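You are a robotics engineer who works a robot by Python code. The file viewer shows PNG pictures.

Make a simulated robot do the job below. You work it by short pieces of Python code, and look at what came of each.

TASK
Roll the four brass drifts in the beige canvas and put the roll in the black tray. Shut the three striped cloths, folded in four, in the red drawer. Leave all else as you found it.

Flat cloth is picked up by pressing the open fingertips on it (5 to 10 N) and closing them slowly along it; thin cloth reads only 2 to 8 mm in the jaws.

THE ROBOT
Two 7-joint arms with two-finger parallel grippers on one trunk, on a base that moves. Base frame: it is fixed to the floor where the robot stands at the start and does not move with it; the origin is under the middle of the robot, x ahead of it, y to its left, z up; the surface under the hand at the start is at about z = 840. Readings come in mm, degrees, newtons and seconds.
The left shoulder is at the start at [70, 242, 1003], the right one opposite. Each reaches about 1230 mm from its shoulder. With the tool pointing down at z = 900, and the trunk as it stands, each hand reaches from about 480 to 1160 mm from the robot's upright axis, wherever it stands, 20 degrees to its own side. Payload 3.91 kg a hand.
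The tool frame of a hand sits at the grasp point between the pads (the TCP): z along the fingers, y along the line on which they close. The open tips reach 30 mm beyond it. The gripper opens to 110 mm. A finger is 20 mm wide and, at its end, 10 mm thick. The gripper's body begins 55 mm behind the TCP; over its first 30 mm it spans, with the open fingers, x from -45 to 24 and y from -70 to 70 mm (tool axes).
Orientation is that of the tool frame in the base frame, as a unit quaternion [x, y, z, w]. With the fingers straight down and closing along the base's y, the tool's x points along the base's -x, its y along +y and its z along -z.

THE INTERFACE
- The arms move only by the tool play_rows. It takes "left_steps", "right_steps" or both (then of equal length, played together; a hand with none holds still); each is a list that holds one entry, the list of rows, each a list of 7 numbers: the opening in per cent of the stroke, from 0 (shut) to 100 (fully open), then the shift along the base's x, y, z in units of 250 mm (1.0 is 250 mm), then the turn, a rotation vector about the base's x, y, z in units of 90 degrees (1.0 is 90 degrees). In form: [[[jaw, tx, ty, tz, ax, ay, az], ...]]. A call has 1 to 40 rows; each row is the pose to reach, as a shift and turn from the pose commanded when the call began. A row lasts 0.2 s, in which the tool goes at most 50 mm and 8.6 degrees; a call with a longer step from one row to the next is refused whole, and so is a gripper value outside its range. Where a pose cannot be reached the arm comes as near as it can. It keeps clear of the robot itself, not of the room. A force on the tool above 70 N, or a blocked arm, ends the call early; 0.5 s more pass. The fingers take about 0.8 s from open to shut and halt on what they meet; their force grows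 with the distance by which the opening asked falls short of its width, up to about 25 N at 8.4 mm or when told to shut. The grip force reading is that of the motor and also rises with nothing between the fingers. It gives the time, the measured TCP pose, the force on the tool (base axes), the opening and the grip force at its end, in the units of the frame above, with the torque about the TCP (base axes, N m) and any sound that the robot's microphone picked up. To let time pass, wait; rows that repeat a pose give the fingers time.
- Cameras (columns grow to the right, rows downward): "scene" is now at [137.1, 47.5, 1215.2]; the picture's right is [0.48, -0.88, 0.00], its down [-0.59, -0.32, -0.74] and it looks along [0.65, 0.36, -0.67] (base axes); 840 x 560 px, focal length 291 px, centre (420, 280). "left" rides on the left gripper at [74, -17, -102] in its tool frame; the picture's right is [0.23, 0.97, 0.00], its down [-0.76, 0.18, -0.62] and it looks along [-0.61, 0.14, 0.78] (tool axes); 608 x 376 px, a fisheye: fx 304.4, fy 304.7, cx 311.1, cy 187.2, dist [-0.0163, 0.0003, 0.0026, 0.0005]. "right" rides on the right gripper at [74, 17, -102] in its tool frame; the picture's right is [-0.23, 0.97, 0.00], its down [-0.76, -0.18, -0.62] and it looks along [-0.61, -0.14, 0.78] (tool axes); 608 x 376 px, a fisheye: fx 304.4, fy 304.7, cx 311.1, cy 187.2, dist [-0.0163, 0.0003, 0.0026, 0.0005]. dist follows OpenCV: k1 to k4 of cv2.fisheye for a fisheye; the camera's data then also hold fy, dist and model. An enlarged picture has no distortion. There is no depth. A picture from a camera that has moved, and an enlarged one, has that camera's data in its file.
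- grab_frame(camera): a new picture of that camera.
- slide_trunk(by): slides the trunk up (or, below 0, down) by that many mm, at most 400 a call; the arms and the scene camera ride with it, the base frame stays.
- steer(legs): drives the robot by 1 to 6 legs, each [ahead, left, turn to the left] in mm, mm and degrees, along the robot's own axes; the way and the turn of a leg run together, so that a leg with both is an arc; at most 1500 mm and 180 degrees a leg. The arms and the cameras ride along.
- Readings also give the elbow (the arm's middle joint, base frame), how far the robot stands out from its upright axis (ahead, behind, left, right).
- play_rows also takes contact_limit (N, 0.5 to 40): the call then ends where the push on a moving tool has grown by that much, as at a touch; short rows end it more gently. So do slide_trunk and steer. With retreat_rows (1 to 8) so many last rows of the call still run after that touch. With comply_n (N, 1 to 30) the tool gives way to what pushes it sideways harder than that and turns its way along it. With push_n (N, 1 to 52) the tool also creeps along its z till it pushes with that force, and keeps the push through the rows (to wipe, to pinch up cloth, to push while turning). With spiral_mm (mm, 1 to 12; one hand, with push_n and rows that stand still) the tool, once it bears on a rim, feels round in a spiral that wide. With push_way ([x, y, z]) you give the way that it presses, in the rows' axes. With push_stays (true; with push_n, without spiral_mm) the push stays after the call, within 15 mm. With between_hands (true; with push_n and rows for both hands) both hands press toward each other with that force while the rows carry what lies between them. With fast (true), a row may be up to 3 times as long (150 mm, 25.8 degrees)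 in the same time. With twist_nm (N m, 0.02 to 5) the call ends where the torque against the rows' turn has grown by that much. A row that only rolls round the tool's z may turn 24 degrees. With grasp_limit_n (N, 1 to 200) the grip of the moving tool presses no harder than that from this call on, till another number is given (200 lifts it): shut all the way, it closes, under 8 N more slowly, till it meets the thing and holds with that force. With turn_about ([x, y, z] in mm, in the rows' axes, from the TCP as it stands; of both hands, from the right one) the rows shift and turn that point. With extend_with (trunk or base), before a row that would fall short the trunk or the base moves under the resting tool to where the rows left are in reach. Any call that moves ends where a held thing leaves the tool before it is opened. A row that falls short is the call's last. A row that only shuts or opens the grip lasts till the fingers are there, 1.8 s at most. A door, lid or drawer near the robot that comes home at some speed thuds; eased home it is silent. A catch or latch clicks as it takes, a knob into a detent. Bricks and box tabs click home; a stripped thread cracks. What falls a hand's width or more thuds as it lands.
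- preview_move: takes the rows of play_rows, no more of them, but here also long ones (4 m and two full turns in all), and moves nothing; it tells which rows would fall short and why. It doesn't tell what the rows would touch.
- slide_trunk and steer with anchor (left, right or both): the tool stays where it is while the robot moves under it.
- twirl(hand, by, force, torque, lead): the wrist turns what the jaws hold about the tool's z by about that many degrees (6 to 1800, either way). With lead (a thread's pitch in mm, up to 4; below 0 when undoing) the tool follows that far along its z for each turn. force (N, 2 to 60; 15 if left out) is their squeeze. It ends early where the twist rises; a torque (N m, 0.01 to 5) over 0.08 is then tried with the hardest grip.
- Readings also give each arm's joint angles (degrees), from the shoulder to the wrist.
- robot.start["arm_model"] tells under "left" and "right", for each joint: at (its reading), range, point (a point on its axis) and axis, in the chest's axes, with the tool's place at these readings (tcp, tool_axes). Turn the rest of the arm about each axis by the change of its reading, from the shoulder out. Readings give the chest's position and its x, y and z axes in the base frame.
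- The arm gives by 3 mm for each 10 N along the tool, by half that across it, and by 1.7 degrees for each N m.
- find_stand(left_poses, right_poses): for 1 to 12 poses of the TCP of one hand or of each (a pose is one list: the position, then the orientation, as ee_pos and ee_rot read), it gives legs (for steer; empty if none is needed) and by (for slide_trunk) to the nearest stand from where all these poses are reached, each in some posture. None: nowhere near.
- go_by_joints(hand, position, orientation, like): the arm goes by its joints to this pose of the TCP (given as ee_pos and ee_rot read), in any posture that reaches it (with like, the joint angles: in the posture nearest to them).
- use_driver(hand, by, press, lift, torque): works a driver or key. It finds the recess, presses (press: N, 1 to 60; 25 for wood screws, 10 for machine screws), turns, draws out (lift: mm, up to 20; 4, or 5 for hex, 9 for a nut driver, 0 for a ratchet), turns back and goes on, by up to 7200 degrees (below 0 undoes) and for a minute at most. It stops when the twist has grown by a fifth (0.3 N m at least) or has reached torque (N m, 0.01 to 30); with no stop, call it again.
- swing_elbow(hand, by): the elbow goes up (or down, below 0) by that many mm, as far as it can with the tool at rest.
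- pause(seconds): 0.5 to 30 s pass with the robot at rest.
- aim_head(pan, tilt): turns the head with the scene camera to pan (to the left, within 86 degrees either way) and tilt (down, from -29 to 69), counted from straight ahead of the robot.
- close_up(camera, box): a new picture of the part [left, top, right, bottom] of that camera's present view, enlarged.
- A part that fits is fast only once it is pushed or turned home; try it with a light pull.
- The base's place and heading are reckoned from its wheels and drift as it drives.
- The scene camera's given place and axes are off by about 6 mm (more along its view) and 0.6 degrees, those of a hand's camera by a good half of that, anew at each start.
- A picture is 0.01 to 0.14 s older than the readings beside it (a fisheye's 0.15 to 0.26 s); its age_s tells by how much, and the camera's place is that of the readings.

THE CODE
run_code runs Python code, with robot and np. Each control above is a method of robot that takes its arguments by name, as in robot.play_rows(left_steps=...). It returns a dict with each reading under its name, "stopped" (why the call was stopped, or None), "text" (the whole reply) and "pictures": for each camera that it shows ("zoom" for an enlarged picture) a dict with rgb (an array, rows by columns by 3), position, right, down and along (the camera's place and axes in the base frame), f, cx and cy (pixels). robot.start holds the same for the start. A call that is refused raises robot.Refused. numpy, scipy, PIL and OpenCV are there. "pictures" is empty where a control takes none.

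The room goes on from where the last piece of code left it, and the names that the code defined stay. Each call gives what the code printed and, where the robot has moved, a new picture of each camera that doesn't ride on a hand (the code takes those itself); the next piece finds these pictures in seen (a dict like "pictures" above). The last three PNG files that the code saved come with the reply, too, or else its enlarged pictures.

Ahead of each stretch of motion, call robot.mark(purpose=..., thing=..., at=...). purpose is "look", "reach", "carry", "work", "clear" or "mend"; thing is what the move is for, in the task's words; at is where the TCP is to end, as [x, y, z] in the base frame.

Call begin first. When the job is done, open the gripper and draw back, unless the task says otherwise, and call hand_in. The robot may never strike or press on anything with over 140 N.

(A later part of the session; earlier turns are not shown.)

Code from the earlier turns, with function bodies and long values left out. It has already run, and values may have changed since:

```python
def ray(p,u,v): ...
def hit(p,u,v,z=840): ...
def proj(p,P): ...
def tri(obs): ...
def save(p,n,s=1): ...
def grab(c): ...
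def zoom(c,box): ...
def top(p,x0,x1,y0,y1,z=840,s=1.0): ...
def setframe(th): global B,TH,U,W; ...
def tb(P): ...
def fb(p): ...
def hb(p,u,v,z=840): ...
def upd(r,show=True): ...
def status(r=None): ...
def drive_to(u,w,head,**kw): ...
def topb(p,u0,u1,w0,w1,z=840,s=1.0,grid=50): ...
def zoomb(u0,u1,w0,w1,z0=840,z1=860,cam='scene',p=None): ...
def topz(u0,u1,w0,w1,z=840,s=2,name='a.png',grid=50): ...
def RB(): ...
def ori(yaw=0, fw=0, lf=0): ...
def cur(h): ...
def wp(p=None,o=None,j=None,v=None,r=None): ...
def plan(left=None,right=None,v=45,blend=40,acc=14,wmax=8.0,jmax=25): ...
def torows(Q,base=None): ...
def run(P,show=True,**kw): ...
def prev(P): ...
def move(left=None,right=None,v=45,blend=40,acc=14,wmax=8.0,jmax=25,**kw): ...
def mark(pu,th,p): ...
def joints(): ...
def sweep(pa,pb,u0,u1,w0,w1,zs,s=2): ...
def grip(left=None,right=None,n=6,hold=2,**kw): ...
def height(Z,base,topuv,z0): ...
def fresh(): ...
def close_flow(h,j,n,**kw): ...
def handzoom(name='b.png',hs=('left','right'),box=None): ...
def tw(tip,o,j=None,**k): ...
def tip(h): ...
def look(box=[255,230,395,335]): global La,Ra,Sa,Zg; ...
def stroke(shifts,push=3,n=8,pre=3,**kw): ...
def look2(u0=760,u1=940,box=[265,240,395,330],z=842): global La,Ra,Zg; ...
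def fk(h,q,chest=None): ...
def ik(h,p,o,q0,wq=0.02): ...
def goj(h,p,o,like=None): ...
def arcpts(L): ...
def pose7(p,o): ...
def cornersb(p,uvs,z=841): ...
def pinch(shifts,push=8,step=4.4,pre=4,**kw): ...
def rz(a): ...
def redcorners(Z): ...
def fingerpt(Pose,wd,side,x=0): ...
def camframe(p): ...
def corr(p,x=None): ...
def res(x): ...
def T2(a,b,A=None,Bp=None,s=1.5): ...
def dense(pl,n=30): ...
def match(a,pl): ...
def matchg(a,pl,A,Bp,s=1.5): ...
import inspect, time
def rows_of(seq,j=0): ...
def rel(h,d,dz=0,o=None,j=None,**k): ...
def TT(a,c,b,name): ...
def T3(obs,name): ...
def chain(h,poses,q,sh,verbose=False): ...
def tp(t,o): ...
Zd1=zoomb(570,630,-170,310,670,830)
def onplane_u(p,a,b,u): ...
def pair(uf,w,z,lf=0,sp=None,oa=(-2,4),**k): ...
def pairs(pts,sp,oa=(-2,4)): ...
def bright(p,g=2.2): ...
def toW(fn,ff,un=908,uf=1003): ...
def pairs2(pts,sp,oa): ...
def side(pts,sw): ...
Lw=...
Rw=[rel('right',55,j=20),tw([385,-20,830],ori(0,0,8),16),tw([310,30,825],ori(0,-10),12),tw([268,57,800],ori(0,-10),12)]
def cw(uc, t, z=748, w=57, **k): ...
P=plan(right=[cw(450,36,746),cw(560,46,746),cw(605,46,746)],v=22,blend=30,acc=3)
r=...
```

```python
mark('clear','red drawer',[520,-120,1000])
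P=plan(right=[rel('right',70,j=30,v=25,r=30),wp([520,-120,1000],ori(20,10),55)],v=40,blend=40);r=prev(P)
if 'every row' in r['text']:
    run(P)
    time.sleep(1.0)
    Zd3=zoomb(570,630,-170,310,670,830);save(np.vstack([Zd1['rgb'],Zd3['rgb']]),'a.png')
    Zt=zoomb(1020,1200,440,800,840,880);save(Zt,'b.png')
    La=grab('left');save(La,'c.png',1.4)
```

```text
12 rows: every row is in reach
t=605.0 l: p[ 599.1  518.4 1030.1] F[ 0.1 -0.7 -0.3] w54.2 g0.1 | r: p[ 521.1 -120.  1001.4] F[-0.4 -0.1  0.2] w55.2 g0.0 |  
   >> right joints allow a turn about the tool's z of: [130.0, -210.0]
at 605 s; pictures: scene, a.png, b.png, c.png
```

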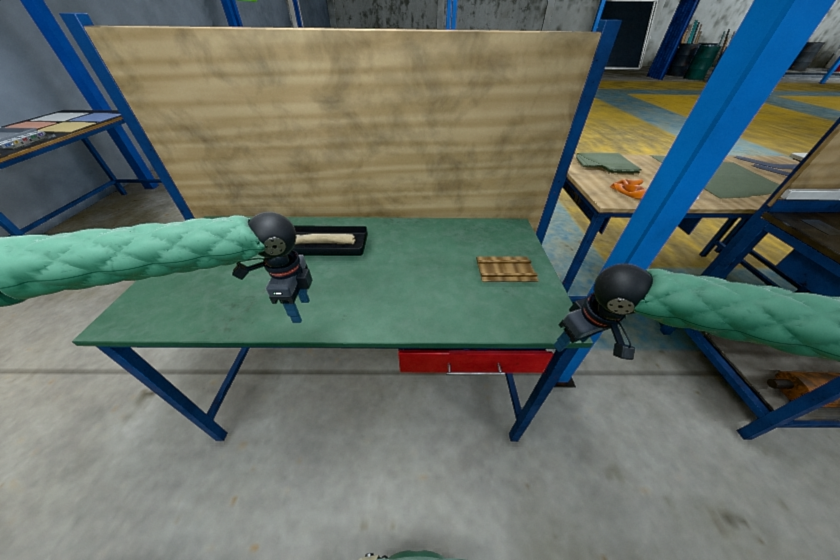

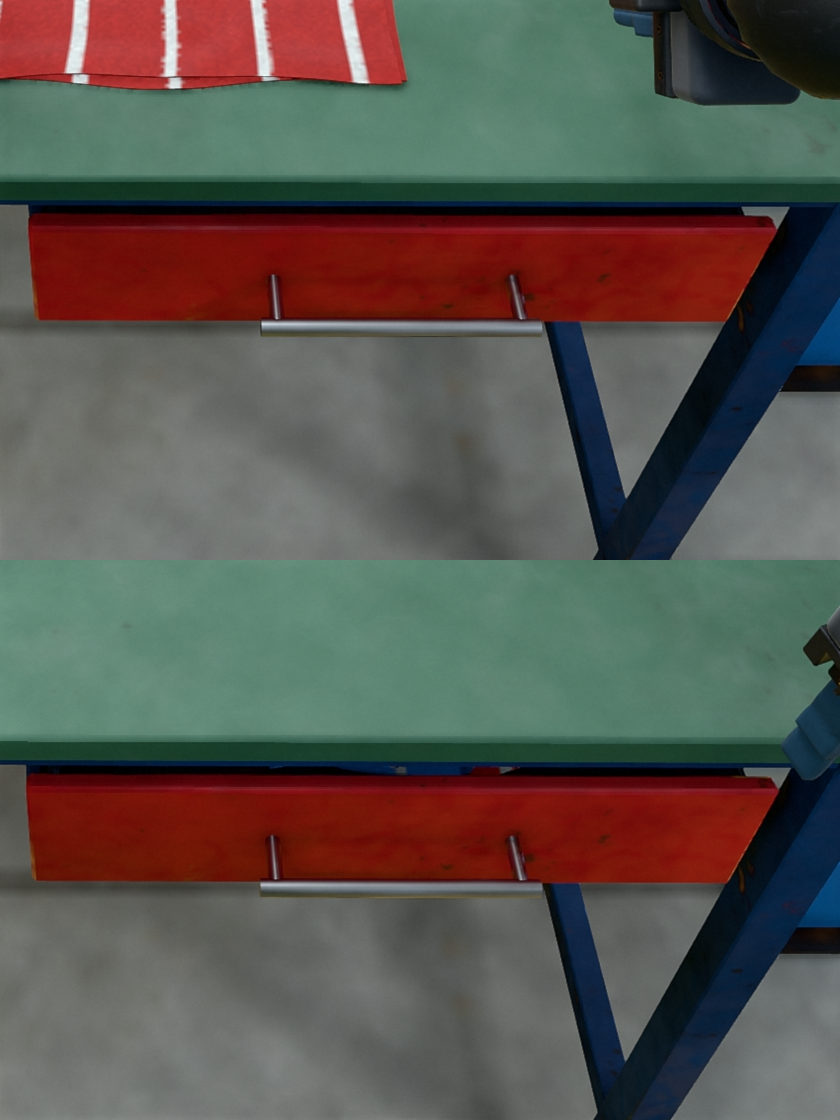

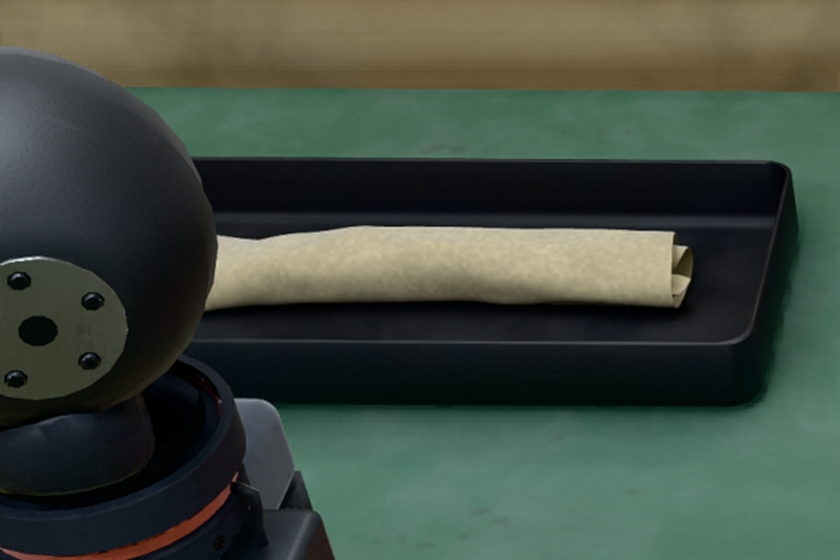

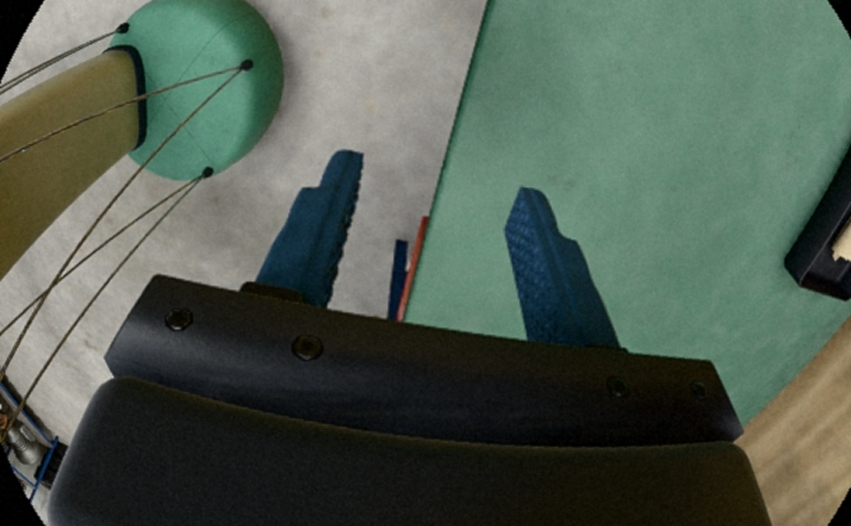

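Request:
hand_in()

```text
Handed in.
```

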